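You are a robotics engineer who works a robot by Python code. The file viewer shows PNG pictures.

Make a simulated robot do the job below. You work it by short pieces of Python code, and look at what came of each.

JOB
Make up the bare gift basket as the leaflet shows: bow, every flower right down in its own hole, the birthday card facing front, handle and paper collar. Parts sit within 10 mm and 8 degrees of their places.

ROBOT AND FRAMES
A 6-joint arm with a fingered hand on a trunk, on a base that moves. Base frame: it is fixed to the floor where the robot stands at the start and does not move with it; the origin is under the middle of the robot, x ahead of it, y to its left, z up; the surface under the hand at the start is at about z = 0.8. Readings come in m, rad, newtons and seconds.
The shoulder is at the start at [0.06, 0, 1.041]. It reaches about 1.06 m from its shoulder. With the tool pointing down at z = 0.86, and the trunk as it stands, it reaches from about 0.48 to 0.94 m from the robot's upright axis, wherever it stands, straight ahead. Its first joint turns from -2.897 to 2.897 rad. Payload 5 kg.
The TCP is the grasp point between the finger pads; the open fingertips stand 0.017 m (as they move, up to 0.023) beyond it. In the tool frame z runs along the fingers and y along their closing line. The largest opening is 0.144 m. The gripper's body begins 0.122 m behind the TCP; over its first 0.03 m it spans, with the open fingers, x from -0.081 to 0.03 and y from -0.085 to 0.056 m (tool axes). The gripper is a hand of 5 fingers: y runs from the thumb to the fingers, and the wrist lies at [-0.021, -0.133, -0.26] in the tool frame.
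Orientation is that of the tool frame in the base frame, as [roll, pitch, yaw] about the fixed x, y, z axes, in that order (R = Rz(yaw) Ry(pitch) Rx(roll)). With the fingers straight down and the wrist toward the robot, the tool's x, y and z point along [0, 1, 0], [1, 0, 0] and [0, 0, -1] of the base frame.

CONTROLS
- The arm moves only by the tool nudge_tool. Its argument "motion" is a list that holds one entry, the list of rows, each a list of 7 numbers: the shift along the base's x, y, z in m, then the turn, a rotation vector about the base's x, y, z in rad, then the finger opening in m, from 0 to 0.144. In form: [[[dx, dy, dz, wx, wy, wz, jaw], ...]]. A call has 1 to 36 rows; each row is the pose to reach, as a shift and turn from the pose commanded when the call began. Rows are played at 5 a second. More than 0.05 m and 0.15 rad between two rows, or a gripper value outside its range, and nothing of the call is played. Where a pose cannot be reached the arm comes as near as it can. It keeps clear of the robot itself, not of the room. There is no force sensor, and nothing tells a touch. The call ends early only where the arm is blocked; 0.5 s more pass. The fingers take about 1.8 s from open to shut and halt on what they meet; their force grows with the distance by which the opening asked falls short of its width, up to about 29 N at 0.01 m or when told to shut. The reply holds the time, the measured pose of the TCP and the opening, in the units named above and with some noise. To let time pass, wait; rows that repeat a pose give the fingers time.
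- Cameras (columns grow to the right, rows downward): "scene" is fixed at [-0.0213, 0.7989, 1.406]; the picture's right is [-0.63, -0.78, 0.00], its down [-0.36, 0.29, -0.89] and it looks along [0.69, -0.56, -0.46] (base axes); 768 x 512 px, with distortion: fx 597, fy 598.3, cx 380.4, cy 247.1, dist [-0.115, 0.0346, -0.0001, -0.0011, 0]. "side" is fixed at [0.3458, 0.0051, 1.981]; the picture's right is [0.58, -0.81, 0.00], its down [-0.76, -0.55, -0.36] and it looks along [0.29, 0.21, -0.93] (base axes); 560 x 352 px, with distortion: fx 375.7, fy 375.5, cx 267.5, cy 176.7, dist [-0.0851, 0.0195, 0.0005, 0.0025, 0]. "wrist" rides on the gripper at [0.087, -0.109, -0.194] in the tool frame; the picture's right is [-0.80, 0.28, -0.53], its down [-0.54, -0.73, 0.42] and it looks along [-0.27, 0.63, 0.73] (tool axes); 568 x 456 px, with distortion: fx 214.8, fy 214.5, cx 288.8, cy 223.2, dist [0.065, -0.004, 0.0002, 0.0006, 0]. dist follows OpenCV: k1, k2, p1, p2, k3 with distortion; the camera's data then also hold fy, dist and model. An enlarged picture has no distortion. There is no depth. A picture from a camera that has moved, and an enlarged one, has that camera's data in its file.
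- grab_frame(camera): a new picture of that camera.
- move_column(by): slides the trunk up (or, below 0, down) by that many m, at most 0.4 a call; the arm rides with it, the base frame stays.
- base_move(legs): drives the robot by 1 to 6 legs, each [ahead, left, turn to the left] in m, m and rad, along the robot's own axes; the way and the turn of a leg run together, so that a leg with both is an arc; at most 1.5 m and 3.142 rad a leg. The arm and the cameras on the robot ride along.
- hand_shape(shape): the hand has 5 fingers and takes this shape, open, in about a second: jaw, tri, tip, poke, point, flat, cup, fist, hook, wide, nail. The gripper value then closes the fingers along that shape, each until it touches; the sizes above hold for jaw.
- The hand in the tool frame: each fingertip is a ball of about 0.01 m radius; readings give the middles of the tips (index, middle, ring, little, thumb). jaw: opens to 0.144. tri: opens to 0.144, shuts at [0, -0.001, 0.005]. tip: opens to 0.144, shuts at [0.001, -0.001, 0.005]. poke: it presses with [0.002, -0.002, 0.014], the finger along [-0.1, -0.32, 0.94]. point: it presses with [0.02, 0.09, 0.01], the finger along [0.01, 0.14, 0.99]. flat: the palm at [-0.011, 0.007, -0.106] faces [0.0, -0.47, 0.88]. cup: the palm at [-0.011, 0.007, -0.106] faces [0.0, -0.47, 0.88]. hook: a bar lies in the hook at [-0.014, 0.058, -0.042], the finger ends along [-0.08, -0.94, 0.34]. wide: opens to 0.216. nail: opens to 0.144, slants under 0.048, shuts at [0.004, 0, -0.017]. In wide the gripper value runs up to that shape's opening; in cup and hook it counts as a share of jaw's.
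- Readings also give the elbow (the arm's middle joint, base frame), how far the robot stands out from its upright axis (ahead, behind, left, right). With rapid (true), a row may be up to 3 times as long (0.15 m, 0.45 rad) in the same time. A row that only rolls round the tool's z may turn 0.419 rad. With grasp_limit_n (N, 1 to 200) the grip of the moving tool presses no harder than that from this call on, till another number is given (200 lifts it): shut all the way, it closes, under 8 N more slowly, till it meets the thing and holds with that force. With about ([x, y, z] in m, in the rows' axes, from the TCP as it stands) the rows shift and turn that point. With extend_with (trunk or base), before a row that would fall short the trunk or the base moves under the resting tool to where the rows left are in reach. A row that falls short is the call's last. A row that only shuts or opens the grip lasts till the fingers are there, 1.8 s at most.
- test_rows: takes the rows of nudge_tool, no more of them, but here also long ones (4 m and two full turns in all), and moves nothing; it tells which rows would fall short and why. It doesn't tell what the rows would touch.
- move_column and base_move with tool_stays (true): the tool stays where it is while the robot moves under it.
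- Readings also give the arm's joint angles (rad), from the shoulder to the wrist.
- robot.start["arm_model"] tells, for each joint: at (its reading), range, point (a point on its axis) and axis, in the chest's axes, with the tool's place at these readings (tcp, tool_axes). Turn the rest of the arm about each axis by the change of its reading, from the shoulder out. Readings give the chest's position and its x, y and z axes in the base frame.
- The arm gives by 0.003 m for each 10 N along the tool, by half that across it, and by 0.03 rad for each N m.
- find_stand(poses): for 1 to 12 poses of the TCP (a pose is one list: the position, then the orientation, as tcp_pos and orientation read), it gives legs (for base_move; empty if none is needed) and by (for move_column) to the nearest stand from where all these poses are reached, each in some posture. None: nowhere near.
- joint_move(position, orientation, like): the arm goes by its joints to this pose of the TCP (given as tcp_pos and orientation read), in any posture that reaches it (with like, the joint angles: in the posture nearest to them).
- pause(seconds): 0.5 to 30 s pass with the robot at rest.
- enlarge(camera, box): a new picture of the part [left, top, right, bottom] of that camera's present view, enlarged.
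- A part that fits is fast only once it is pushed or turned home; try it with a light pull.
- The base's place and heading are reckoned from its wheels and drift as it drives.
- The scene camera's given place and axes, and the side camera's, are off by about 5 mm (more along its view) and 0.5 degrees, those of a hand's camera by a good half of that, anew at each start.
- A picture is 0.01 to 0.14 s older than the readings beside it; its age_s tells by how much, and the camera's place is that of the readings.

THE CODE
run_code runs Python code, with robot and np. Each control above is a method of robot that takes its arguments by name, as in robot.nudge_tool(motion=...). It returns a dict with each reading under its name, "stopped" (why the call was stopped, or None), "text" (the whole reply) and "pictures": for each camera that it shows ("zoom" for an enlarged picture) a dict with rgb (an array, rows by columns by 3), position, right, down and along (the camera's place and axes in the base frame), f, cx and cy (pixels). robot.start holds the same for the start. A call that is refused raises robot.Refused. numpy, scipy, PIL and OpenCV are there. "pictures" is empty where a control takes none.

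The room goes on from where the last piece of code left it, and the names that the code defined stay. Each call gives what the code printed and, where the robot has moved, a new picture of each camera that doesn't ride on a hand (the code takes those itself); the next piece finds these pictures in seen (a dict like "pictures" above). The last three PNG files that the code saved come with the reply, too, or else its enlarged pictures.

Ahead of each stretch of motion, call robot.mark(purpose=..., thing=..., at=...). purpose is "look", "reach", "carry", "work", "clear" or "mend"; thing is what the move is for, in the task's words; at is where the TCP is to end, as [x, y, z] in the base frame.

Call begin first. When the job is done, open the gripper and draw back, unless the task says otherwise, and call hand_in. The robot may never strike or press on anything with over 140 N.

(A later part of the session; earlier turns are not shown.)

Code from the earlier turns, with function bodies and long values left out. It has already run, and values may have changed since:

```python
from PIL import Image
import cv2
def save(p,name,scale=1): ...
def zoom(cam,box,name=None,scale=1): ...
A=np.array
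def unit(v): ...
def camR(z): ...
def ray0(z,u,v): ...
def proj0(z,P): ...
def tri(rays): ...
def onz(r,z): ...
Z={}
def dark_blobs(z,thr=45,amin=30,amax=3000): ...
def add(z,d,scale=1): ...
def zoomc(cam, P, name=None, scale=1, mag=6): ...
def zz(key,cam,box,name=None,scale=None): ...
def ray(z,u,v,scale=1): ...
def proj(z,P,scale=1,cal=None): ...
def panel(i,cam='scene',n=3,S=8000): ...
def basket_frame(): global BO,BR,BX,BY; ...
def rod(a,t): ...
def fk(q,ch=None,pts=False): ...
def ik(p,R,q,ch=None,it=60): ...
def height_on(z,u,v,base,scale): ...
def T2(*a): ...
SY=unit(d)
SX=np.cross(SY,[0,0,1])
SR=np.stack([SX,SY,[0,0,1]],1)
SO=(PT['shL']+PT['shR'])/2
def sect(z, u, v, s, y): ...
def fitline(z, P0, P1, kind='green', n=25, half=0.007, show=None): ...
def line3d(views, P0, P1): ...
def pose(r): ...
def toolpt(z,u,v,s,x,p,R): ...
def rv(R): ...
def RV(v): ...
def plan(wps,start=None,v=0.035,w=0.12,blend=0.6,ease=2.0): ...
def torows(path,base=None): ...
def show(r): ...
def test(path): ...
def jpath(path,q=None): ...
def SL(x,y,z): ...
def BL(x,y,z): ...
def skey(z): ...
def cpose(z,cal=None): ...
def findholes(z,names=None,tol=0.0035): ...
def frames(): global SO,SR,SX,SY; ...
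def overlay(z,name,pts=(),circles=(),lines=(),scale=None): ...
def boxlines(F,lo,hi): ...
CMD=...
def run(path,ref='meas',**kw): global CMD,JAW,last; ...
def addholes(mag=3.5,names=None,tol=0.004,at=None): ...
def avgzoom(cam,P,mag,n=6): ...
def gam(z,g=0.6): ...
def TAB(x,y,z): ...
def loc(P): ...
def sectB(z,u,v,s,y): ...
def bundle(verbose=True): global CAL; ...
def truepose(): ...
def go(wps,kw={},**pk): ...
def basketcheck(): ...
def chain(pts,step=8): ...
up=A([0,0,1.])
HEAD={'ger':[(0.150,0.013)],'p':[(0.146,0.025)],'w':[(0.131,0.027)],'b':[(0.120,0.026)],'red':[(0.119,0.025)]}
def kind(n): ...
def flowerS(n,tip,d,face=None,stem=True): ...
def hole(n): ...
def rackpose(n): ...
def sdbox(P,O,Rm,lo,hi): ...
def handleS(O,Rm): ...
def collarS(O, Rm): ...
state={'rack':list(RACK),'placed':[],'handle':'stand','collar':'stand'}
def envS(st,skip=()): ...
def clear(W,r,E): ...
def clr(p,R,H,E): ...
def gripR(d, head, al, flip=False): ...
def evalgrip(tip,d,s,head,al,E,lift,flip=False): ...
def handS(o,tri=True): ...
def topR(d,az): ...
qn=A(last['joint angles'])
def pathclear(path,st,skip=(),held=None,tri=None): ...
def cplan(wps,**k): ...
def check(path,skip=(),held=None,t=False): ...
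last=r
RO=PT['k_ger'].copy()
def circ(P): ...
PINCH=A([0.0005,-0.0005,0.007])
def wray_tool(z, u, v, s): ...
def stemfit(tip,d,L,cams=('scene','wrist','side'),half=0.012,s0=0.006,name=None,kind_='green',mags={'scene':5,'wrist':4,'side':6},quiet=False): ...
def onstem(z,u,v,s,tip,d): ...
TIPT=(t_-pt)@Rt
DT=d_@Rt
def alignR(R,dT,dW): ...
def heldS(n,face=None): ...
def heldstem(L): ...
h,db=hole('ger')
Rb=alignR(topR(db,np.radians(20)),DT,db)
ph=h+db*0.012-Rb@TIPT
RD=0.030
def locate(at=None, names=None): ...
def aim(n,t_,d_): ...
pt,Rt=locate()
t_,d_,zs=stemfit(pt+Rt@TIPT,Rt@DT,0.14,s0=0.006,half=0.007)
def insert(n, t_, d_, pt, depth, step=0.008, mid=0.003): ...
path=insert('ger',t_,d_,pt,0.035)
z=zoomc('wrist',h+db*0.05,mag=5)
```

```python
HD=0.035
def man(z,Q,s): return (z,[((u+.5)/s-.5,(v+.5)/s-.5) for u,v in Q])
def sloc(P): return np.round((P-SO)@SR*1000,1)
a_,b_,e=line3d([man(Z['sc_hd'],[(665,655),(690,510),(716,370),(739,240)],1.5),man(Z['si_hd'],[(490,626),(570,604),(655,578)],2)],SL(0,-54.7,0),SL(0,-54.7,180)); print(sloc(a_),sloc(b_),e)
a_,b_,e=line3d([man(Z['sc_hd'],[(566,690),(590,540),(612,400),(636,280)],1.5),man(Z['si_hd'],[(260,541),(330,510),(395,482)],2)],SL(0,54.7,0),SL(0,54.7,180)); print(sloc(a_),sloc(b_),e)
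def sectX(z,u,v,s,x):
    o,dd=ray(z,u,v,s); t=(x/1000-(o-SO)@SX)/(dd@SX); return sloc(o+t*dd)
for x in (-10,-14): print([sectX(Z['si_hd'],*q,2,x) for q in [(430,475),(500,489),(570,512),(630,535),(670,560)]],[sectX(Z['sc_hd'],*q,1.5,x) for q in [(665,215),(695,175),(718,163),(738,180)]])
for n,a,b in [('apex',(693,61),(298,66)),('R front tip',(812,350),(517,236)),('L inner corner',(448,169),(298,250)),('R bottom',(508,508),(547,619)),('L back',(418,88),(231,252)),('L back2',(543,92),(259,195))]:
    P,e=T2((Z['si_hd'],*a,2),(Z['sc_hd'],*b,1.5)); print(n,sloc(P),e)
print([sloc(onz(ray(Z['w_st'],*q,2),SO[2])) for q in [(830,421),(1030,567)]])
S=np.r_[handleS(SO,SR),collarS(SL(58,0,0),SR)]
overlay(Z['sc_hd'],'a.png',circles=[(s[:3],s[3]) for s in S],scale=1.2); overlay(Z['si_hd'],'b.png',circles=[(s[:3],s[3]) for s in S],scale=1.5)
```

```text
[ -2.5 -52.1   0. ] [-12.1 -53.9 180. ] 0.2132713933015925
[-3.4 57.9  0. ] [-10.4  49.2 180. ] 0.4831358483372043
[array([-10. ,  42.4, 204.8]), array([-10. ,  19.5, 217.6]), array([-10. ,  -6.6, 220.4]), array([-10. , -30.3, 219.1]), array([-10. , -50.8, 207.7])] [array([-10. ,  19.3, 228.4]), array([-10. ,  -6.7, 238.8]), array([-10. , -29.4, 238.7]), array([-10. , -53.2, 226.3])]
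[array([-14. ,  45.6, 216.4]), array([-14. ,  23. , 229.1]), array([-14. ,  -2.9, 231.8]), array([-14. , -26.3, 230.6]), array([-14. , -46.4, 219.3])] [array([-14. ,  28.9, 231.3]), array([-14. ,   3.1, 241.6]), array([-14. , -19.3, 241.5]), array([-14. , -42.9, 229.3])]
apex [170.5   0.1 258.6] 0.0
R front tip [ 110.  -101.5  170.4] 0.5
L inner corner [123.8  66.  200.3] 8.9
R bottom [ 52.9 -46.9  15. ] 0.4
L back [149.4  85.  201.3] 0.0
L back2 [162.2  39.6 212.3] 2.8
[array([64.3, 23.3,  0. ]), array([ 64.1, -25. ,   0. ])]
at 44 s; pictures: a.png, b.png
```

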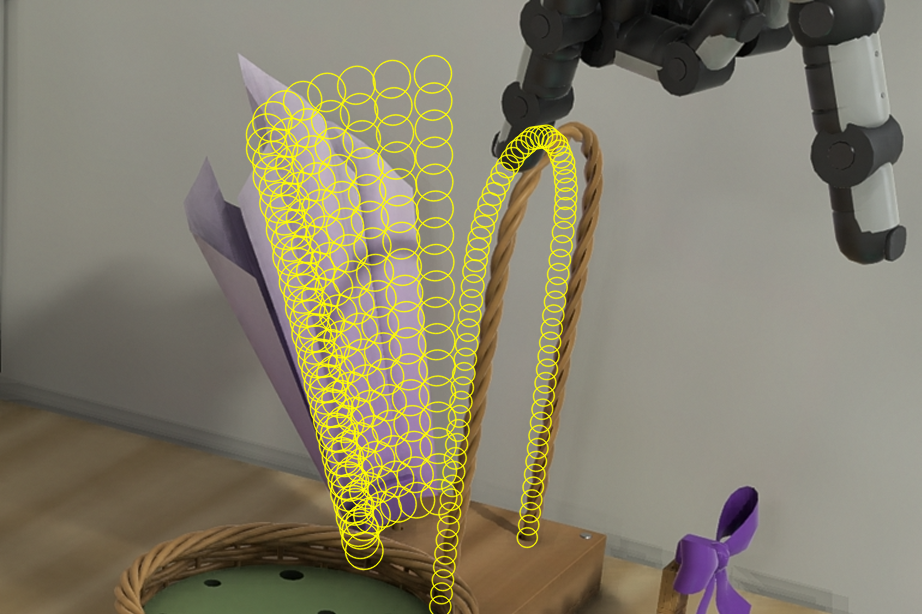

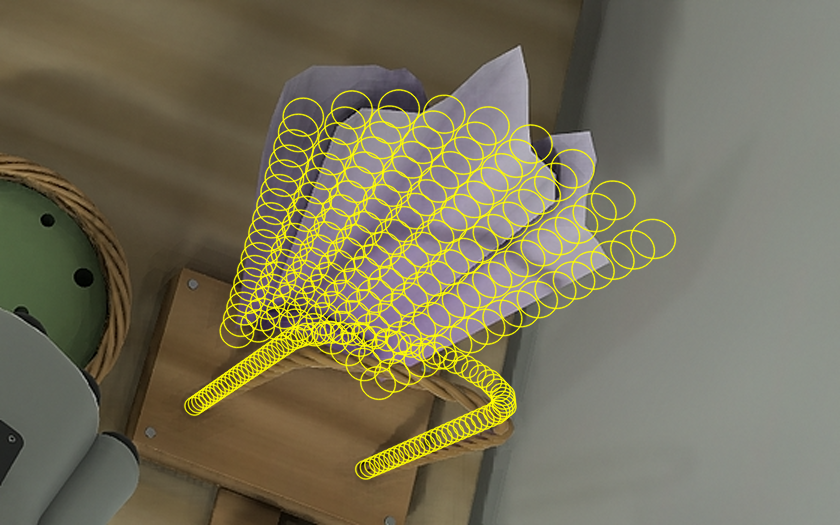

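```python
def collarS(O,Rm):
    ribs=[((-11,47,15),(45,92,150)),((-3,37,15),(85,85,201)),((4,24,15),(75,52,205)),((8,10,15),(90,25,220)),((10,0,15),(106,0,258)),((8,-10,15),(85,-25,215)),((4,-24,15),(72,-55,205)),((-3,-37,15),(70,-78,190)),((-11,-47,15),(46,-101,170)),((4,24,15),(98,40,212))]
    S=A([s for a,b in ribs for s in chain([a+(5,),b+(9,)],step=12)]+chain([(-10,30,17,10),(2,0,17,10),(-10,-30,17,10)]))/1000; S[:,:3]=O+S[:,:3]@Rm.T; return S
def envS(st,skip=()):
    S=[flowerS(n,*rackpose(n),face=SX) for n in st['rack'] if n not in skip]
    for n in st['placed']:
        if n not in skip: h,d=hole(n); S.append(flowerS(n,h-d*HD,d,face=BX))
    if 'handle' not in skip: S.append(handleS(SL(-1.5,0,0),RV(-SY*0.062)@SR) if st['handle']=='stand' else handleS(BL(32,0,0),BR))
    if 'collar' not in skip: S.append(collarS(SL(64,0,0),SR) if st['collar']=='stand' else collarS(BL(60,0,0),BR))
    S.append(A([np.r_[BL(-2+78.5*np.cos(t),78.5*np.sin(t),20.5),0.007] for t in np.linspace(0,2*np.pi,60)]))
    S.append(A([np.r_[BL(-105,y,z),0.011] for y,z in[(0,20),(17,24),(-17,24),(33,32),(-33,32),(33,18),(-33,18),(12,0),(-12,0),(25,-15),(-25,-15)]]))
    return np.concatenate(S)
_fs=flowerS
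def flowerS(n,tip,d,face=None,stem=True):
    k=kind(n)
    e1=unit(np.cross(d,[1,0,0.01])) if face is None else unit(np.cross(d,face)); e2=np.cross(d,e1)
    if k=='card':
        S=[np.r_[tip+d*(RD+h)+e1*y,0.007] for h in (0.197,0.211,0.225) for y in np.linspace(-0.036,0.036,7)]; L=RD+0.19
    else:
        S=[np.r_[tip+d*(RD+h),r] for h,r in HEAD[k]]; L=RD+HEAD[k][0][0]
        if k=='ger': S+=[np.r_[tip+d*(RD+0.169)+rr*(e1*np.cos(t)+e2*np.sin(t)),0.006] for rr,m in((0.036,24),(0.024,12),(0.01,5)) for t in np.arange(m)*2*np.pi/m]
    if stem: S+=[np.r_[tip+d*s,0.003] for s in np.arange(0.03,L,0.01)]
    return A(S)
HEAD['ger']=[(0.157,0.01)]
def tiltR(d,az,tx=0,ty=0): return topR(d,az)@RV([tx,ty,0])
def scan(a,b,s,o,azs=np.arange(-90,136,15),tx=0,ty=0,tri=True,short=0):
    E=envS(state,skip=(a,)); tip,d=rackpose(a); h,db=hole(b); H=handS(o,tri); o1=[];o2=[];j1=[];j2=[]
    print('az     ',' '.join('%4d'%x for x in azs),'tilt',tx,ty)
    for az in np.radians(azs):
        R=tiltR(d,az,*np.radians([tx,ty])); p=tip+d*(RD+s)-R@PINCH; o1.append(min(clr(p,R,H,E),clr(p+d*.03,R,H,E))); q,e=ik(p,R,qn); j1.append('%4.1f'%q[5] if e<1e-3 else '   -')
        R=tiltR(db,az,*np.radians([tx,ty])); p=h+db*(RD+s-HD+short)-R@PINCH; o2.append(min(clr(p+db*x,R,H,E) for x in (0,.02,.045))); q,e=ik(p,R,qn); j2.append('%4.1f'%q[5] if e<1e-3 else '   -')
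    print('%-3s rack'%a,' '.join('%4d'%(c*1000) for c in o1)); print('%-3s bask'%b,' '.join('%4d'%(c*1000) for c in o2)); print('   q5   ',' '.join(j2))
scan('p2','pR',0.146,0.055); scan('p2','pR',0.146,0.055,ty=20); scan('p2','pR',0.146,0.055,ty=-20); scan('p2','pL',0.146,0.055); scan('p1','pL',0.146,0.055)
z=zoomc('scene',rackpose('p2')[0]+rackpose('p2')[1]*0.175,mag=14); tip,d=rackpose('p2')
overlay(z,'a.png',pts=[tip+d*(RD+s) for s in np.arange(0.12,0.171,0.01)],lines=[(tip+d*(RD+s)-0.025*z['right'],tip+d*(RD+s)+0.025*z['right']) for s in (0.13,0.15)],scale=1.2)
```

```text
az       -90  -75  -60  -45  -30  -15    0   15   30   45   60   75   90  105  120  135 tilt 0 0
p2  rack   -8  -20  -14   -3    7   17   22   21   23   18    7   -4  -16   -9  -16   -9
pR  bask   -6  -14   -7  -14  -14  -13  -14   -7    5    7  -14  -29  -36  -35  -26   -9
   q5     1.9  1.6  1.3  1.1  1.0  1.0  1.1  1.2  1.4  1.7  1.9  2.3    -    -    -    -
az       -90  -75  -60  -45  -30  -15    0   15   30   45   60   75   90  105  120  135 tilt 0 20
p2  rack  -20  -10    1   11   22   27   22   21   23   22   13    2   -6  -13  -18  -43
pR  bask  -10  -13  -16  -16  -16  -18  -18  -20  -35  -54  -62  -60  -48  -26   -6   -6
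   q5     1.3  1.1  0.9  0.8  0.9  1.1  1.3  1.6  1.8  2.2    -    -    -    -    -    -
az       -90  -75  -60  -45  -30  -15    0   15   30   45   60   75   90  105  120  135 tilt 0 -20
p2  rack  -40  -15  -20  -20  -16   -5    4   13    7   -1  -16  -15  -17  -16  -11  -12
pR  bask   -8   -5   -5  -10   -4    1    4    7   14    6    0   -4  -11  -32  -45  -48
   q5       -  2.4  1.9  1.5  1.2  1.0  0.9  0.9  1.0  1.2  1.4  1.7  2.0    -    -    -
az       -90  -75  -60  -45  -30  -15    0   15   30   45   60   75   90  105  120  135 tilt 0 0
p2  rack   -8  -20  -14   -3    7   17   22   21   23   18    7   -4  -16   -9  -16   -9
pL  bask    0   -1   -1   -2    0    7   17   28   30   31   20   10    2   -2   -2    2
   q5     2.1  1.9  1.7  1.4  1.2  1.0  0.8  0.6  0.6  0.8  1.0  1.2  1.5  1.7  2.0  2.4
az       -90  -75  -60  -45  -30  -15    0   15   30   45   60   75   90  105  120  135 tilt 0 0
p1  rack   10   13    9    9   14   23   21   19   22   27   27   19   13   11   13   19
pL  bask    0   -1   -1   -2    0    7   17   28   30   31   20   10    2   -2   -2    2
   q5     2.1  1.9  1.7  1.4  1.2  1.0  0.8  0.6  0.6  0.8  1.0  1.2  1.5  1.7  2.0  2.4
at 44 s; pictures: a.png
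```

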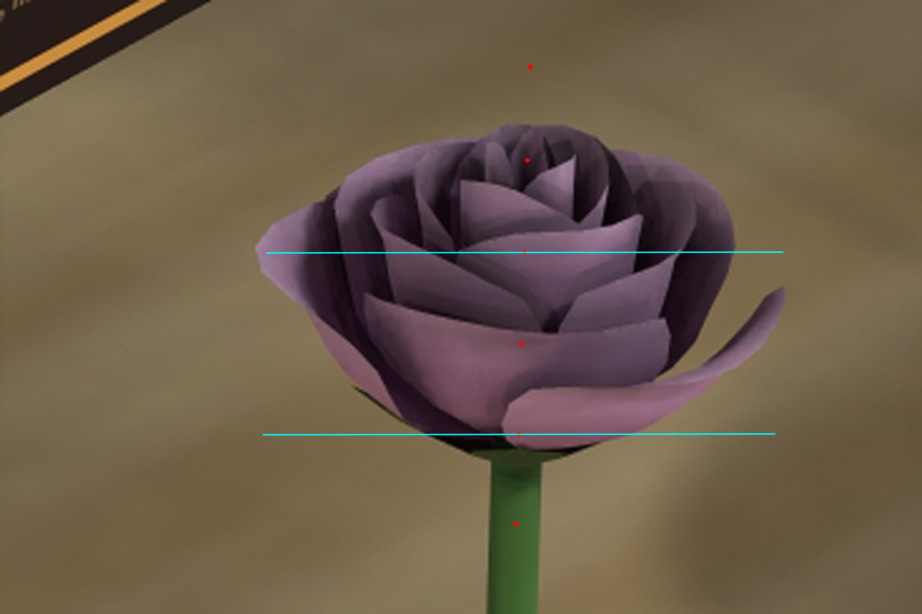

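```python
scan('p2','pR',0.146,0.055,ty=-10,azs=np.arange(10,51,5))
def grip_pose(a,s,az,tx=0,ty=0):
    tip,d=rackpose(a); R=tiltR(d,np.radians(az),*np.radians([tx,ty])); return tip+d*(RD+s)-R@PINCH,R,d
pg,R,d=grip_pose('p2',0.146,22,ty=-10); HW=0
path=cplan([(CMD[0]+db*0.04,None,0.094,0.02),((CMD[0]+pg)/2+up*0.08,None,0.08),(pg+d*0.065-SY*0.01,R,0.064),(pg,R,0.060,0.016)],v=0.04)
check(path,skip=('p2',))
```

```text
az        10   15   20   25   30   35   40   45   50 tilt 0 -10
p2  rack   20   21   21   19   17   15   11    7    3
pR  bask   -3    0    3    6    9   12   14   10    7
   q5     1.0  1.1  1.1  1.2  1.2  1.3  1.4  1.4  1.5
rows 15 clear [3, 5, 12, 21, 36, 60, 89, 99, 65, 43, 37, 34, 27, 21, 19]
ik err 0.0000 max dq [0.1  0.02 0.   0.05 0.14 0.09 0.18] end [-0.47  0.24  0.    1.77 -0.57  0.58  0.19] min|q5| 0.58
at 44 s; pictures: none, as the robot has not moved
```

```python
robot.mark(purpose='reach',thing='purple flower',at=pg.tolist())
run(path,ref='cmd')
def headcheck(a,s,name='a.png'):
    tip,d=rackpose(a); c=tip+d*(RD+s)
    z1=zoomc('scene',c,mag=7); z2=zoomc('wrist',c,mag=5)
    i1=z1['rgb']; i2=cv2.resize(z2['rgb'],(642,512)); save(np.hstack([i1,i2]),name)
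headcheck('p2',0.146)
```

```text
t 47.6 p [0.6552, 0.2603, 0.9826] o [3.103, 0.18, 1.946] open 0.0599 tips [0.012, 0.0404, 0.0053] [-0.0003, -0.0415, 0.0046] q [-0.471, 0.23, 0.0, 1.777, -0.576, 0.571, 0.199] chest [0.0005, 0.0004, 1.0402]  
  err mm [-1.3 -1.  -1.7] mrad [-1. -0. -2.] | meas-cmd [-1.3 -1.  -1.7] [-1. -0. -2.] rows 15
at 48 s; pictures: scene, side, a.png
```

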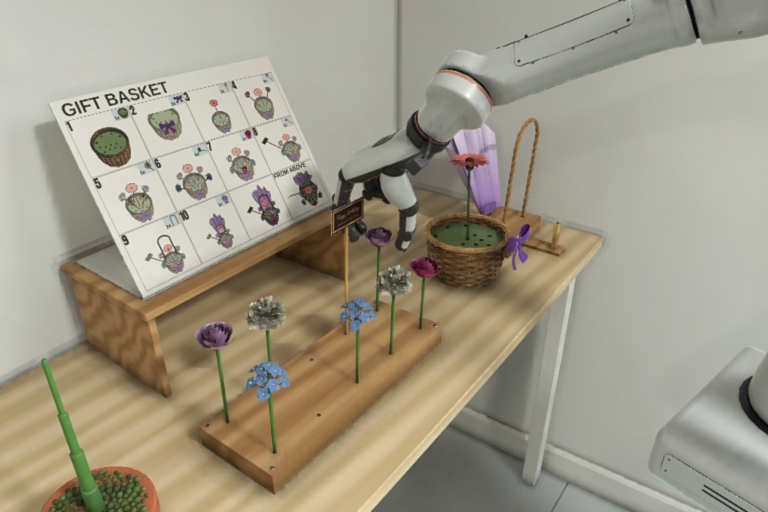

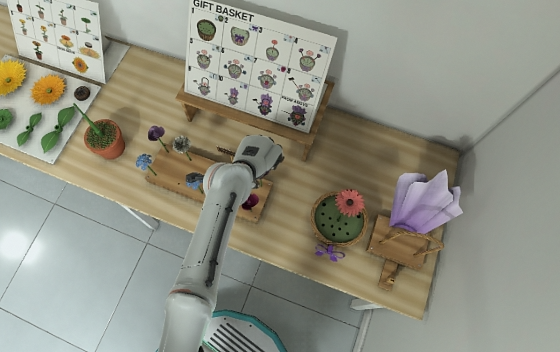

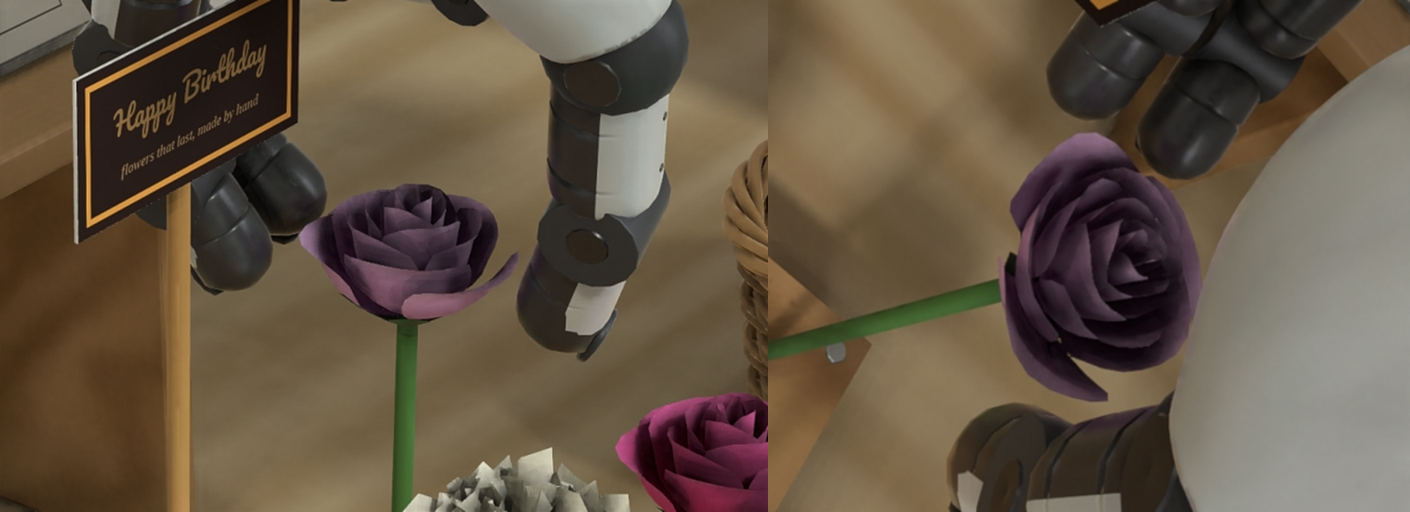

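```python
CMD[0]=CMD[0]+A([-0.001,0,-0.0006])
run([(pg+up*0.0005,R,0.052),(pg+up*0.0005,R,0.0)],ref='cmd',grasp_limit_n=5); print(last['fingertips'])
headcheck('p2',0.146)
```

```text
t 48.9 p [0.6572, 0.2616, 0.9848] o [3.103, 0.179, 1.947] open 0.0443 tips [0.0118, 0.0306, 0.0062] [0.0, -0.0353, 0.0033] q [-0.469, 0.232, 0.0, 1.77, -0.572, 0.576, 0.192] chest [0.0005, 0.0004, 1.0402]  
  err mm [ 0.7  0.3 -0. ] mrad [ 0.  0. -1.] | meas-cmd [ 0.7  0.3 -0. ] [ 0.  0. -1.] rows 2
[[0.0118, 0.0306, 0.0062], [-0.0121, 0.0329, 0.0058], [-0.0346, -0.0098, -0.079], [-0.0516, -0.011, -0.0883], [0.0, -0.0353, 0.0033]]
at 49 s; pictures: scene, side, a.png
```

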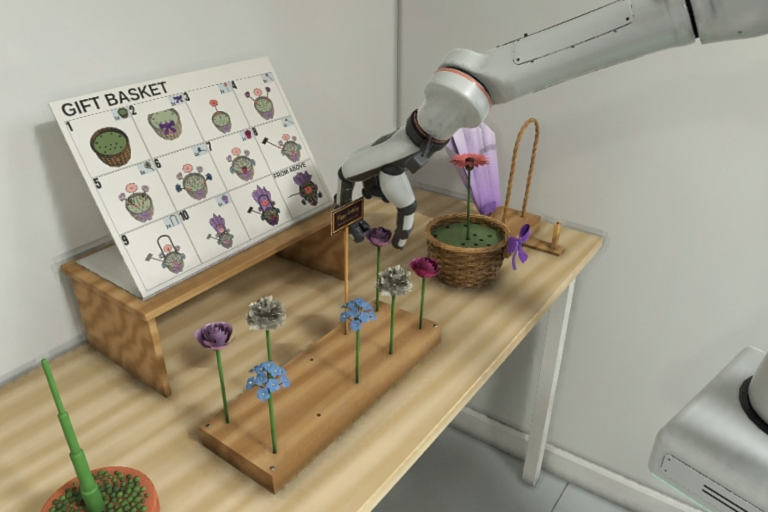

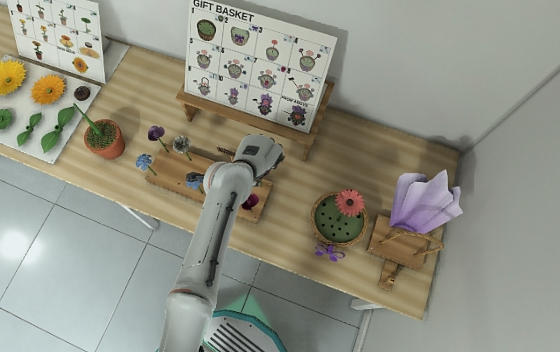

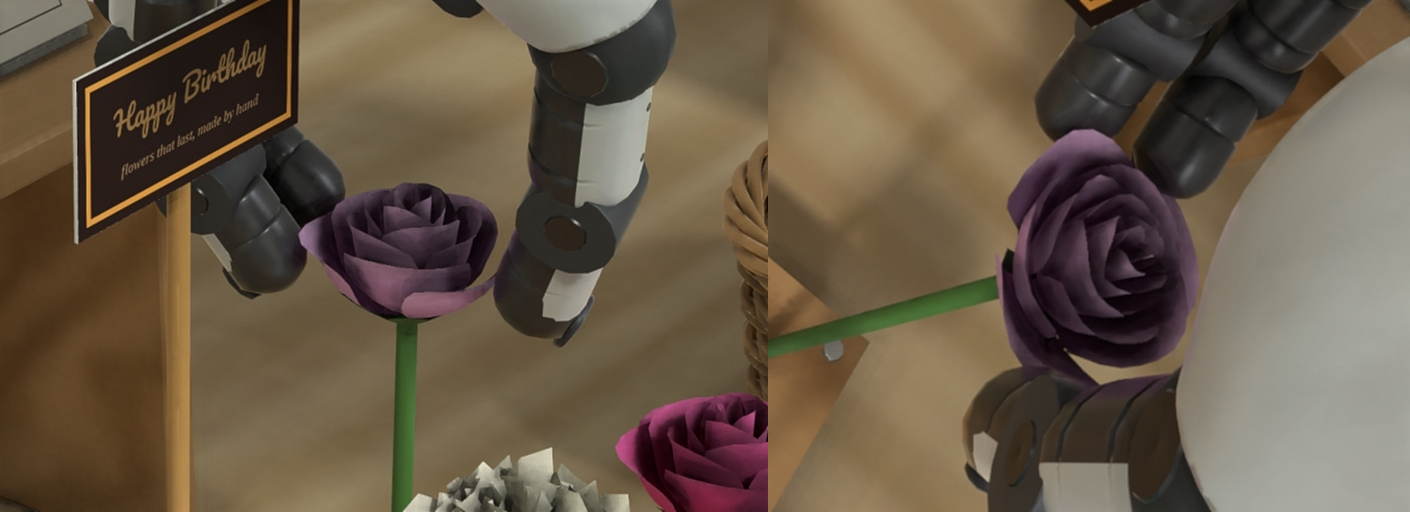

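```python
headcheck('p2',0.146)
r=robot.pause(seconds=0.5); last=r; show(r); print(r['fingertips'])
headcheck('p2',0.146,'b.png')
```

```text
t 49.4 p [0.6572, 0.2615, 0.9846] o [3.103, 0.179, 1.947] open 0.0453 tips [0.0125, 0.0328, 0.0062] [0.0002, -0.0329, 0.0035] q [-0.469, 0.232, 0.0, 1.77, -0.572, 0.576, 0.192] chest [0.0005, 0.0004, 1.0402]  
[[0.0125, 0.0328, 0.0062], [-0.0116, 0.0331, 0.0052], [-0.0346, -0.0102, -0.0857], [-0.0518, -0.0101, -0.0952], [0.0002, -0.0329, 0.0035]]
at 49 s; pictures: scene, side, a.png, b.png
```

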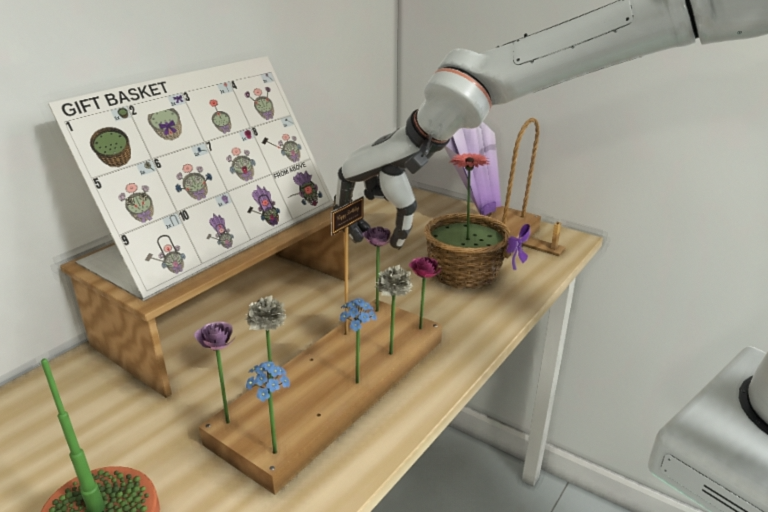

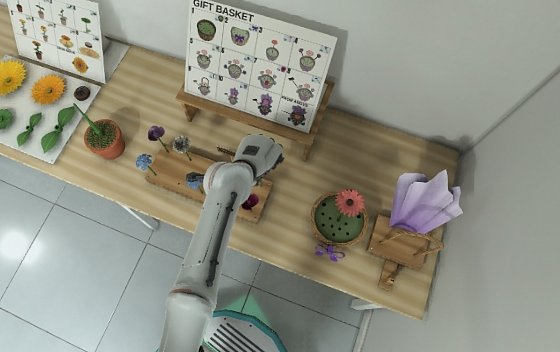

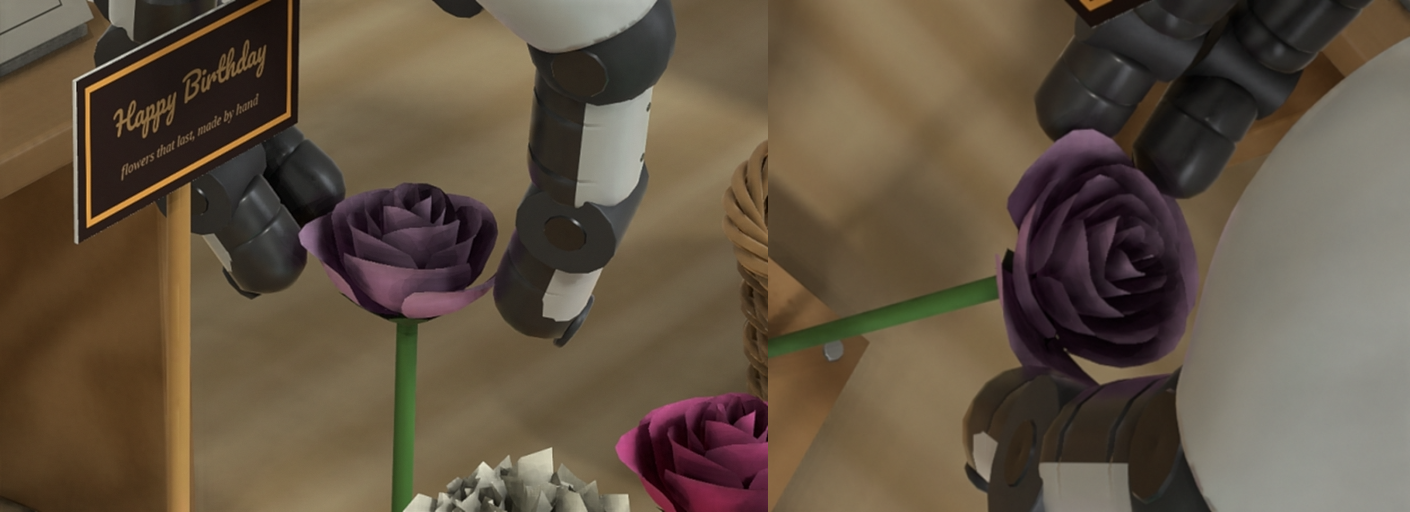

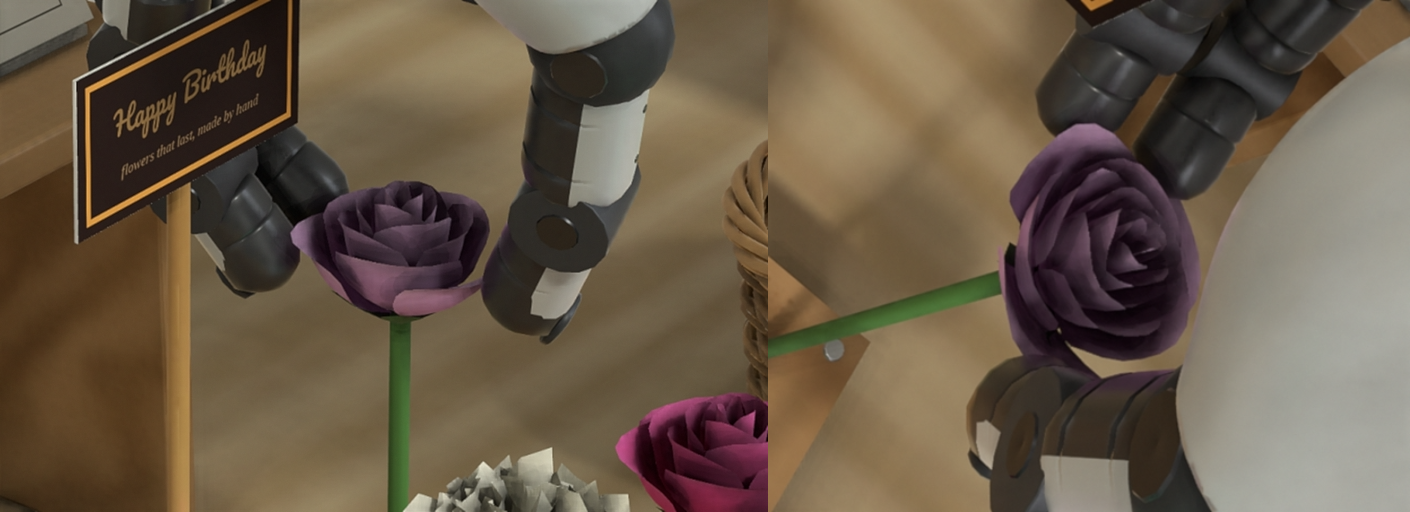

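```python
def take(a):
    global TIPT,DT,HW
    tip,d=rackpose(a); TIPT=(tip-CMD[0])@CMD[1]; DT=d@CMD[1]; HW=last['opening']
    if a in state['rack']: state['rack'].remove(a)
    return tip,d
def TP(tip,R,*rest): return (tip-R@TIPT,R,0)+rest
def mixR(Ra,Rb,f): return RV(rv(Rb@Ra.T)*f)@Ra
def held(a,face=None): return np.r_[flowerS(a,TIPT,DT,face=face),heldstem(0.03)]
tip,d=take('p2'); h,db=hole('pR'); Rb=alignR(tiltR(db,np.radians(37),0,np.radians(-10)),DT,db); R=CMD[1]
path=cplan([TP(tip+d*0.045,R,0.016),TP(tip+d*0.10-SY*0.04,R),TP(BL(-50,110,65),mixR(R,Rb,0.4)),TP(BL(-52,-5,52),mixR(R,Rb,0.9)),TP(h+db*0.036,Rb,0.025),TP(h+db*0.012,Rb,0.014)],v=0.04,blend=0.6)
check(path,held=held('p2'))
```

```text
rows 19 clear [-18, -22, -8, 10, 35, 61, 70, 72, 55, 42, 30, 16, 16, 23, 30, 28, 20, 11, 7]
ik err 0.0000 max dq [0.12 0.1  0.   0.11 0.17 0.13 0.22] end [ 0.43  0.53  0.    1.24  0.44  1.44 -1.66] min|q5| 0.59
at 49 s; pictures: none, as the robot has not moved
```

```python
robot.mark(purpose='carry',thing='purple flower',at=(h-db*HD-Rb@TIPT).tolist())
run(path,ref='cmd')
def survey(n,L,half=0.012,cams=('scene','wrist','side')):
    global TIPT,DT
    pt,Rt=locate(); h,db=hole(n)
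    t_,d_,zs=stemfit(pt+Rt@TIPT,Rt@DT,L,half=half,cams=cams); aim(n,t_,d_)
    ims=[]
    for cam,mag in [('scene',9),('wrist',8),('side',9)]:
        z=zoomc(cam,h+db*0.028,mag=mag); overlay(gam(z,0.8),'t.png',lines=[(h,h+db*0.1)],pts=[t_+d_*s for s in(0,0.02,0.04,0.06)],scale=1); im=A(Image.open('t.png')); Z['v_'+cam]=z
        H_,W_=im.shape[:2]; im=im[:,(W_-H_)//2:(W_+H_)//2]; ims.append(cv2.resize(im,(512,512),interpolation=cv2.INTER_CUBIC))
    import os; os.remove('t.png'); save(np.hstack(ims),'a.png')
    print('in hand: tip',np.round((t_-pt)@Rt*1000,1),'was',np.round(TIPT*1000,1))
    return t_,d_,pt,Rt
t_,d_,pt,Rt=survey('pR',0.14)
```

```text
t 54.2 p [0.7232, -0.0997, 1.0541] o [2.98, -0.215, 2.217] open 0.0418 tips [0.0122, 0.0311, 0.0064] [0.0007, -0.0344, 0.0046] q [0.433, 0.532, 0.0, 1.244, 0.44, 1.443, -1.653] chest [-0.0, -0.0005, 1.0408]  
  err mm [1.2 1.1 0.6] mrad [ 1.  4. -2.] | meas-cmd [1.2 1.1 0.6] [ 1.  4. -2.] rows 19
holes ['cL', 'cR', 'hL', 'card', 'pL', 'pR', 'wL', 'wR', 'bL', 'bR', 'red'] [-0.9128  0.3113  0.    ]
true-cmd [1.7 1.  0.9] [ 0.8  2.6 -1.9]
stem pts [('scene', 50), ('wrist', 50), ('side', 50)] rms mm 0.11
tip above hole 12.1 mm, off [ 4.1 -3.6 -1.5] angle 1.2 deg
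in hand: tip [ 26.2  -0.5 181.7] was [ 31.2  -0.5 180.8]
at 54 s; pictures: scene, side, a.png
```

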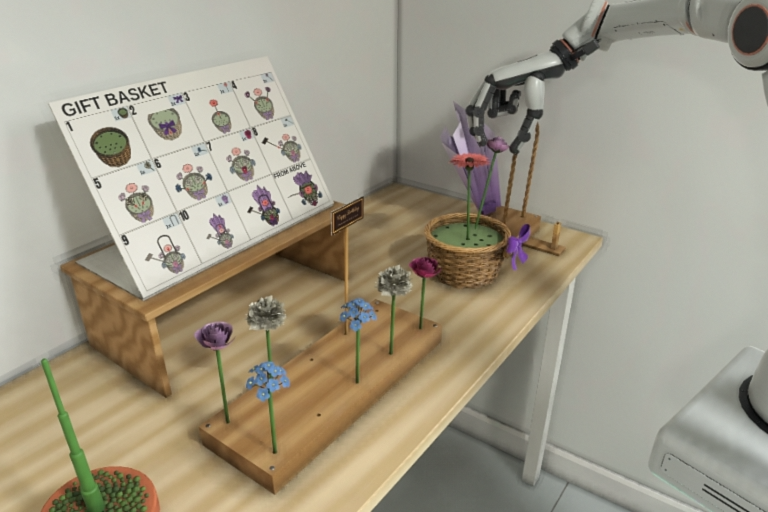

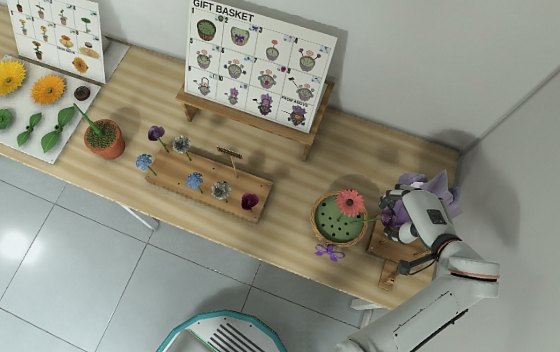

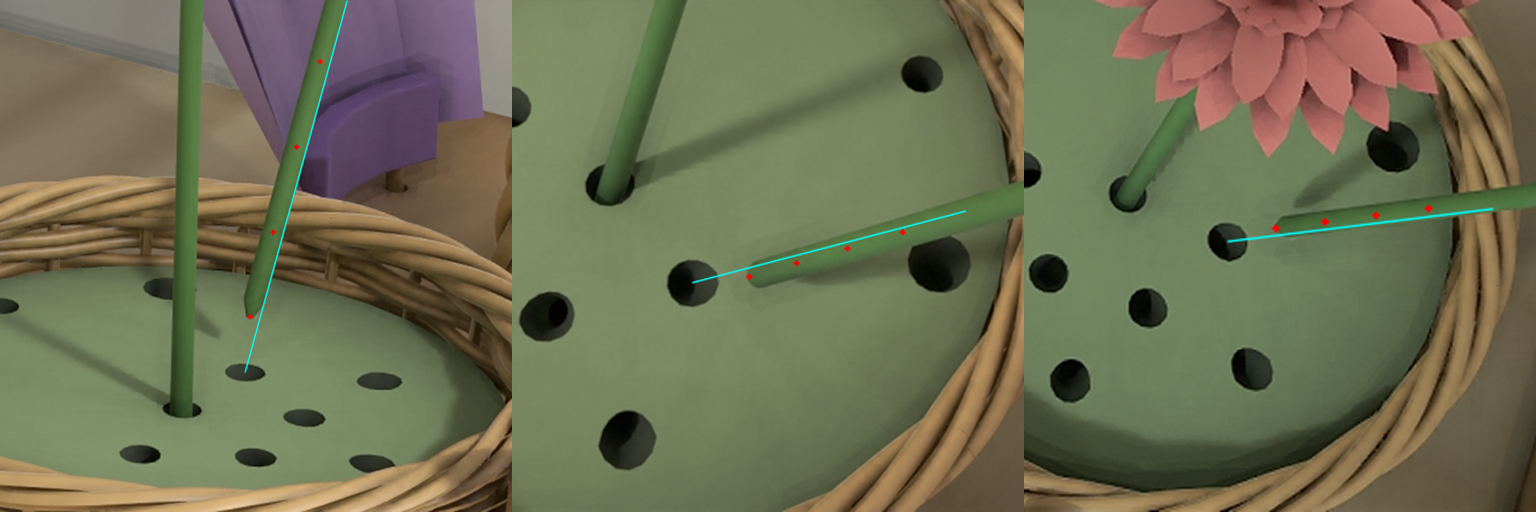

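```python
path=insert('pR',t_,d_,pt,0.0365,mid=0.005); print(pathclear(path,state)); run(path,ref='cmd'); print(last['fingertips'])
basketcheck()
def seatview(n,a,marks,name='a.png',cams=(('scene',4.5),('side',5))):
    h,db=hole(n); ims=[]
    for cam,mag in cams:
        c=h+db*0.075; z=zoomc(cam,c,mag=mag); e=unit(np.cross(db,c-cpose(z)[0]))
        overlay(gam(z,0.8),'t.png',lines=[(h+db*(RD-HD+s)-e*0.03,h+db*(RD-HD+s)+e*0.03) for s in marks],pts=[h+db*s for s in (0.02,0.05,0.08)],scale=768/z['rgb'].shape[0]); im=A(Image.open('t.png'))
        H_,W_=im.shape[:2]; ims.append(im[:768,(W_-768)//2:(W_+768)//2])
    import os; os.remove('t.png'); save(np.hstack([cv2.resize(i,(768,768)) for i in ims]),name)
seatview('pR','p2',[0.130,0.150])
```

```text
[26, 24, 21, 18, 15, 13, 11, 10]
t 56.3 p [0.7163, -0.0823, 1.0095] o [2.975, -0.235, 2.227] open 0.0418 tips [0.0122, 0.0311, 0.0064] [0.0007, -0.0344, 0.0046] q [0.415, 0.529, 0.0, 1.367, 0.517, 1.358, -1.703] chest [-0.0001, -0.0005, 1.0409]  
  err mm [ 1.6 -0.2  0.3] mrad [ 3. -1.  3.] | meas-cmd [ 1.6 -0.2  0.3] [ 3. -1.  3.] rows 8
[[0.0122, 0.0311, 0.0064], [-0.0118, 0.0315, 0.0052], [-0.0349, -0.0067, -0.0912], [-0.052, -0.0084, -0.0975], [0.0007, -0.0344, 0.0046]]
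scene 6 [ 0.08 -0.18  0.  ]
side 8 [-0.1  -0.05  0.  ]
at 56 s; pictures: scene, side, a.png
```

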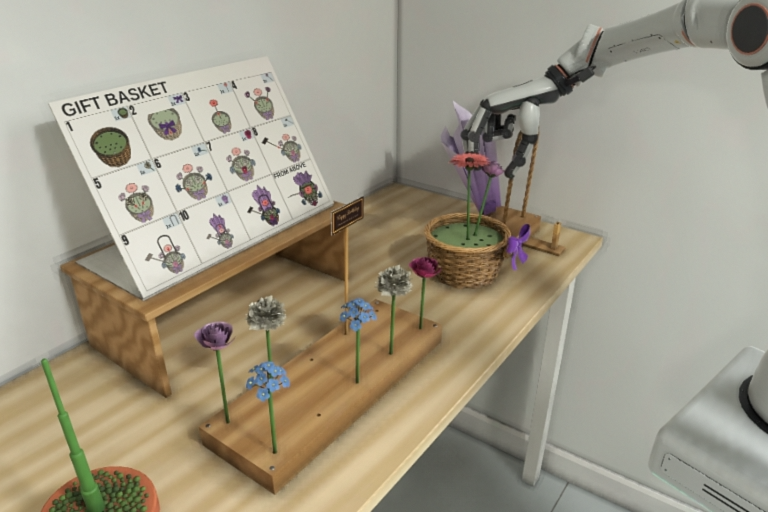

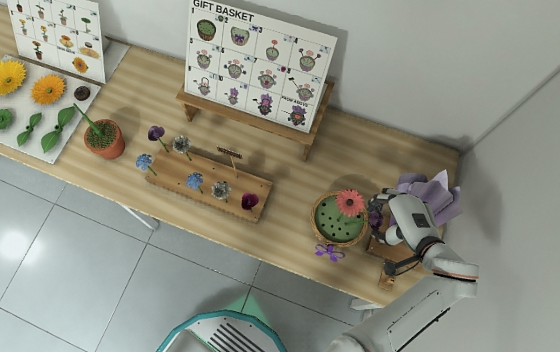

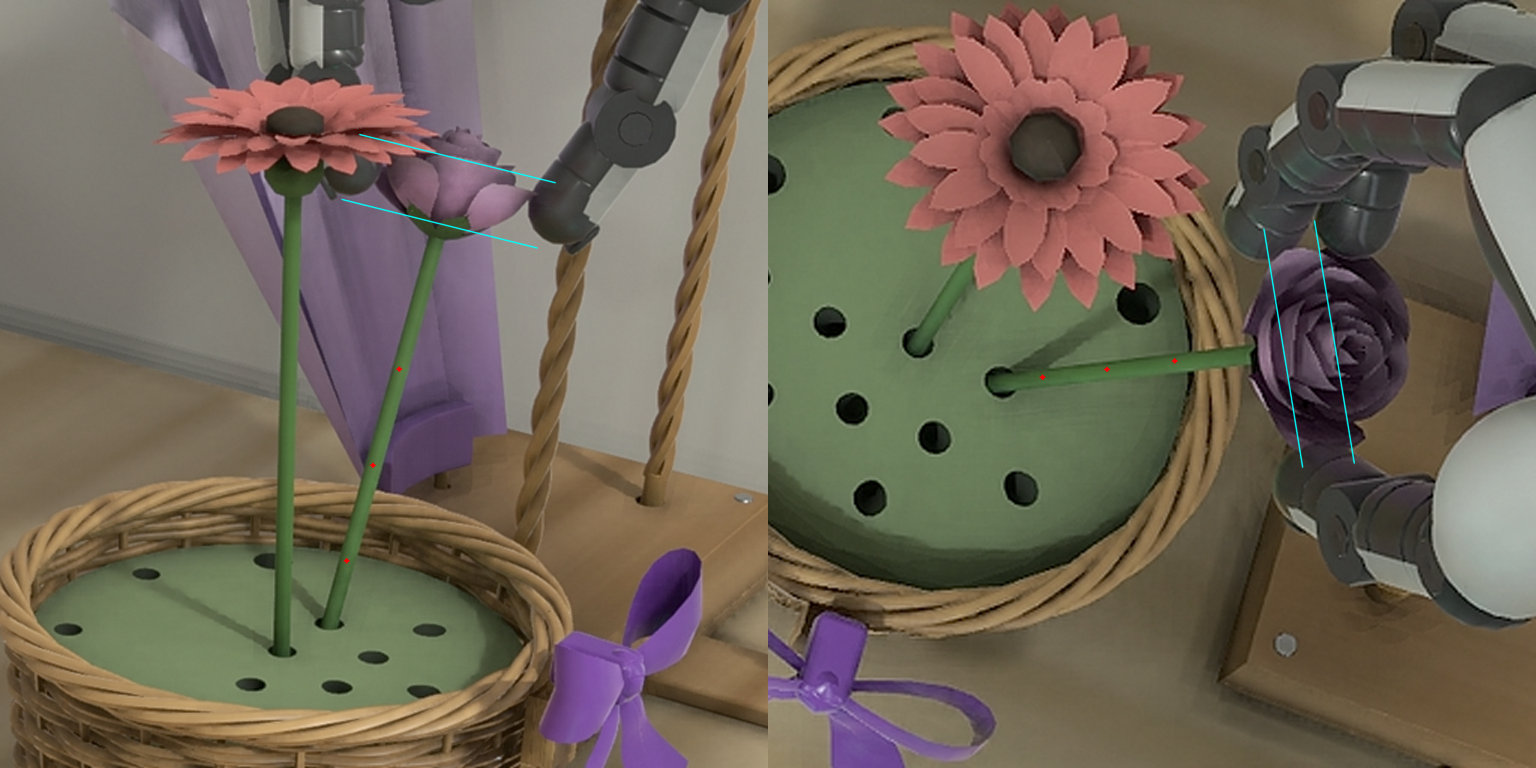

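```python
def shift_of(z0,z1,P,r=0.014):
    c=proj(z0,P); k=z0['f']/((P-cpose(z0)[0])@camR(z0)[:,2]); n=int(r*k); x,y=int(c[0]),int(c[1])
    g0=cv2.cvtColor(z0['rgb'],cv2.COLOR_RGB2GRAY).astype(np.float32); g1=cv2.cvtColor(z1['rgb'],cv2.COLOR_RGB2GRAY).astype(np.float32)
    T=g0[y-n:y+n,x-n:x+n]; m=cv2.matchTemplate(g1,T,cv2.TM_CCOEFF_NORMED); _,v,_,l=cv2.minMaxLoc(m)
    sub=[0.5*(a-b)/(a-2*m[l[1],l[0]]+b) for a,b in[(m[l[1],l[0]-1],m[l[1],l[0]+1]),(m[l[1]-1,l[0]],m[l[1]+1,l[0]])]]
    return A(l)+sub-[x-n,y-n],v
def along(z0,z1,P,db):
    s,v=shift_of(z0,z1,P); e=(proj(z0,P+db*0.001)-proj(z0,P)); return round(float(s@e/(e@e)),2),round(v,2)
def headshots(P): return [zoomc(c,P,mag=6) for c in('scene','side')]
def home(n,s,thing,opening,push=0.003):
    h,db=hole(n); P=h+db*(RD-HD+s); a=headshots(P)
    if push:
        go([(CMD[0]-db*push,None,0,0.003)],ease=0.5); b=headshots(P); print('moved on push (mm)',[along(x,y,P,db) for x,y in zip(a,b)])
    robot.mark(purpose='clear',thing=thing,at=(CMD[0]+db*0.05).tolist())
    run([(CMD[0],CMD[1],opening)],ref='cmd'); b=headshots(P); print('moved in all (mm)',[along(x,y,P,db) for x,y in zip(a,b)])
    state['placed'].append(n); basketcheck()
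home('pR',0.146,'purple flower',0.056)
seatview('pR','p2',[0.130,0.150])
```

```text
t 57.2 p [0.7145, -0.081, 1.008] o [2.975, -0.236, 2.227] open 0.0448 tips [0.0122, 0.0311, 0.0064] [0.0008, -0.0337, 0.004] q [0.415, 0.525, 0.0, 1.374, 0.522, 1.351, -1.707] chest [-0.0001, -0.0005, 1.0409]  
  err mm [ 0.1 -0.1  1.6] mrad [4. 0. 3.] | meas-cmd [ 0.1 -0.1  1.6] [4. 0. 3.] rows 2
moved on push (mm) [(-0.22, 0.89), (-1.15, 0.95)]
t 58.7 p [0.7143, -0.0811, 1.0068] o [2.975, -0.235, 2.228] open 0.0559 tips [0.0112, 0.039, 0.0064] [0.0006, -0.0392, 0.0043] q [0.415, 0.527, 0.0, 1.374, 0.52, 1.351, -1.705] chest [-0.0001, -0.0005, 1.0409]  
  err mm [-0.1 -0.2  0.4] mrad [ 3. -1.  4.] | meas-cmd [-0.1 -0.2  0.4] [ 3. -1.  4.] rows 1
moved in all (mm) [(-1.03, 0.68), (3.72, 0.86)]
scene 6 [ 0.08 -0.17  0.  ]
side 8 [-0.11 -0.05  0.  ]
at 59 s; pictures: scene, side, a.png
```

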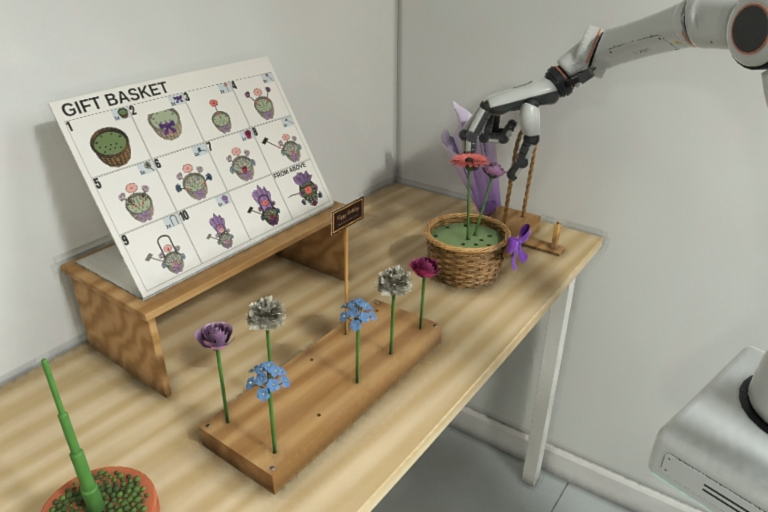

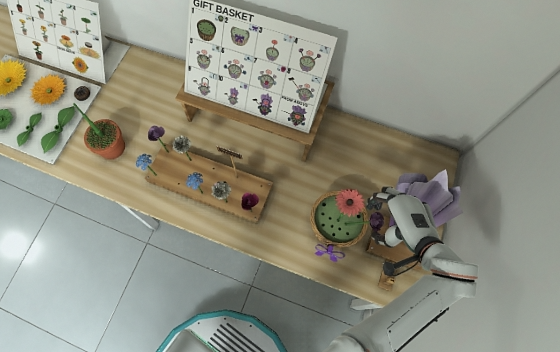

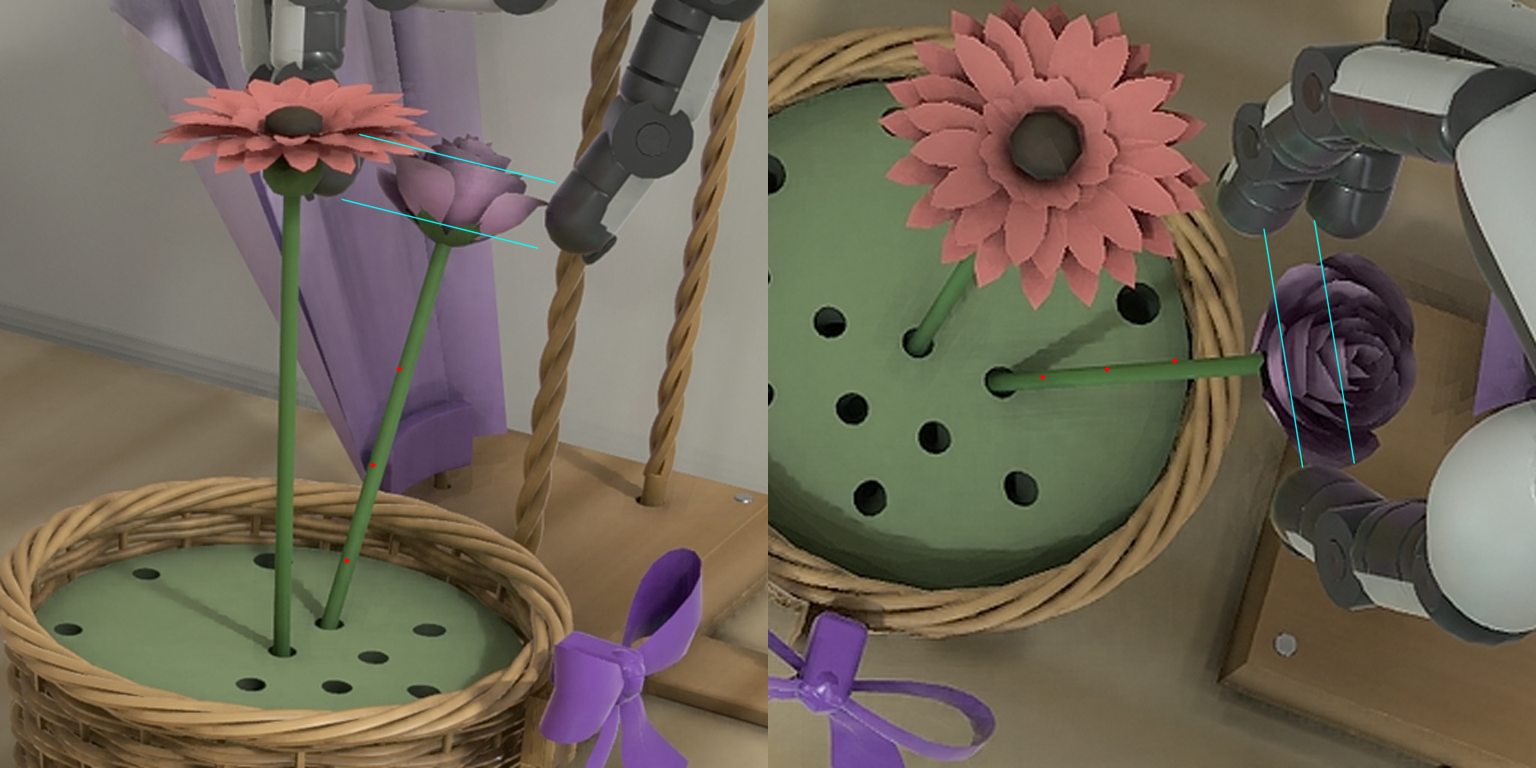

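```python
pg,R,d=grip_pose('p1',0.146,50); HW=0
path=cplan([(CMD[0]+db*0.055,None,0.056,0.018),(BL(-20,-20,260),mixR(CMD[1],R,0.3),0.06),(RO+SR@A([-0.03,-0.05,0.30]),mixR(CMD[1],R,0.8),0.062),(pg+d*0.075-SY*0.015,R,0.062),(pg,R,0.060,0.018)],v=0.045)
check(path,skip=('p1',))
def grab(path,a,s,thing,pre=None,lim=5):
    robot.mark(purpose='reach',thing=thing,at=path[-1][0].tolist())
    r=run(path,ref='cmd')
    if r['stopped']: return
    run([(CMD[0],CMD[1],0.0)]*3,ref='cmd',grasp_limit_n=lim); print(last['fingertips']); headcheck(a,s)
```

```text
rows 26 clear [3, 3, 7, 19, 26, 43, 61, 66, 72, 88, 115, 82, 58, 54, 53, 52, 56, 60, 83, 69, 62, 52, 42, 35, 30, 28]
ik err 0.0000 max dq [0.09 0.08 0.   0.08 0.06 0.07 0.11] end [-0.83  0.6   0.    1.23 -0.17  0.73 -0.25] min|q5| 0.73
at 59 s; pictures: none, as the robot has not moved
```

```python
grab(path,'p1',0.146,'purple flower')
tip,d=take('p1'); h,db=hole('pL'); Rb=alignR(tiltR(db,np.radians(28)),DT,db); R=CMD[1]
path=cplan([TP(tip+d*0.045,R,0.016),TP(tip+d*0.15-SX*0.02,R),TP(RO+SR@A([-0.05,0.05,0.19]),mixR(R,Rb,0.2)),TP(RO+SR@A([-0.06,-0.17,0.19]),mixR(R,Rb,0.65)),TP(h+db*0.075,Rb),TP(h+db*0.012,Rb,0.018)],v=0.045,blend=0.7)
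check(path,held=held('p1'))
```

```text
t 65.0 p [0.5703, 0.5902, 0.9857] o [3.108, 0.022, 2.441] open 0.0601 tips [0.012, 0.0404, 0.0066] [0.0, -0.0412, 0.0042] q [-0.829, 0.592, 0.0, 1.244, -0.171, 0.728, -0.246] chest [0.0008, 0.0015, 1.0404]  
  err mm [0.8 1.4 0.8] mrad [ 2. -1. -2.] | meas-cmd [0.8 1.4 0.8] [ 2. -1. -2.] rows 26
t 66.5 p [0.5699, 0.5897, 0.9853] o [3.108, 0.022, 2.441] open 0.044 tips [0.0131, 0.0311, 0.0057] [-0.0003, -0.0342, 0.0044] q [-0.829, 0.59, 0.0, 1.248, -0.171, 0.724, -0.246] chest [0.0008, 0.0015, 1.0404]  
  err mm [0.4 0.9 0.4] mrad [ 2. -1. -2.] | meas-cmd [0.4 0.9 0.4] [ 2. -1. -2.] rows 3
[[0.0131, 0.0311, 0.0057], [-0.0135, 0.031, 0.005], [-0.0361, -0.0101, -0.0867], [-0.0515, -0.0098, -0.0948], [-0.0003, -0.0342, 0.0044]]
rows 23 clear [-18, -22, -9, 10, 40, 44, 32, 16, 21, 50, 37, 36, 38, 46, 49, 72, 68, 43, 35, 30, 23, 11, 7]
ik err 0.0000 max dq [0.06 0.07 0.   0.07 0.04 0.1  0.02] end [-0.26  0.1   0.    1.76 -0.52  0.75 -0.37] min|q5| 0.74
at 67 s; pictures: scene, side, a.png
```

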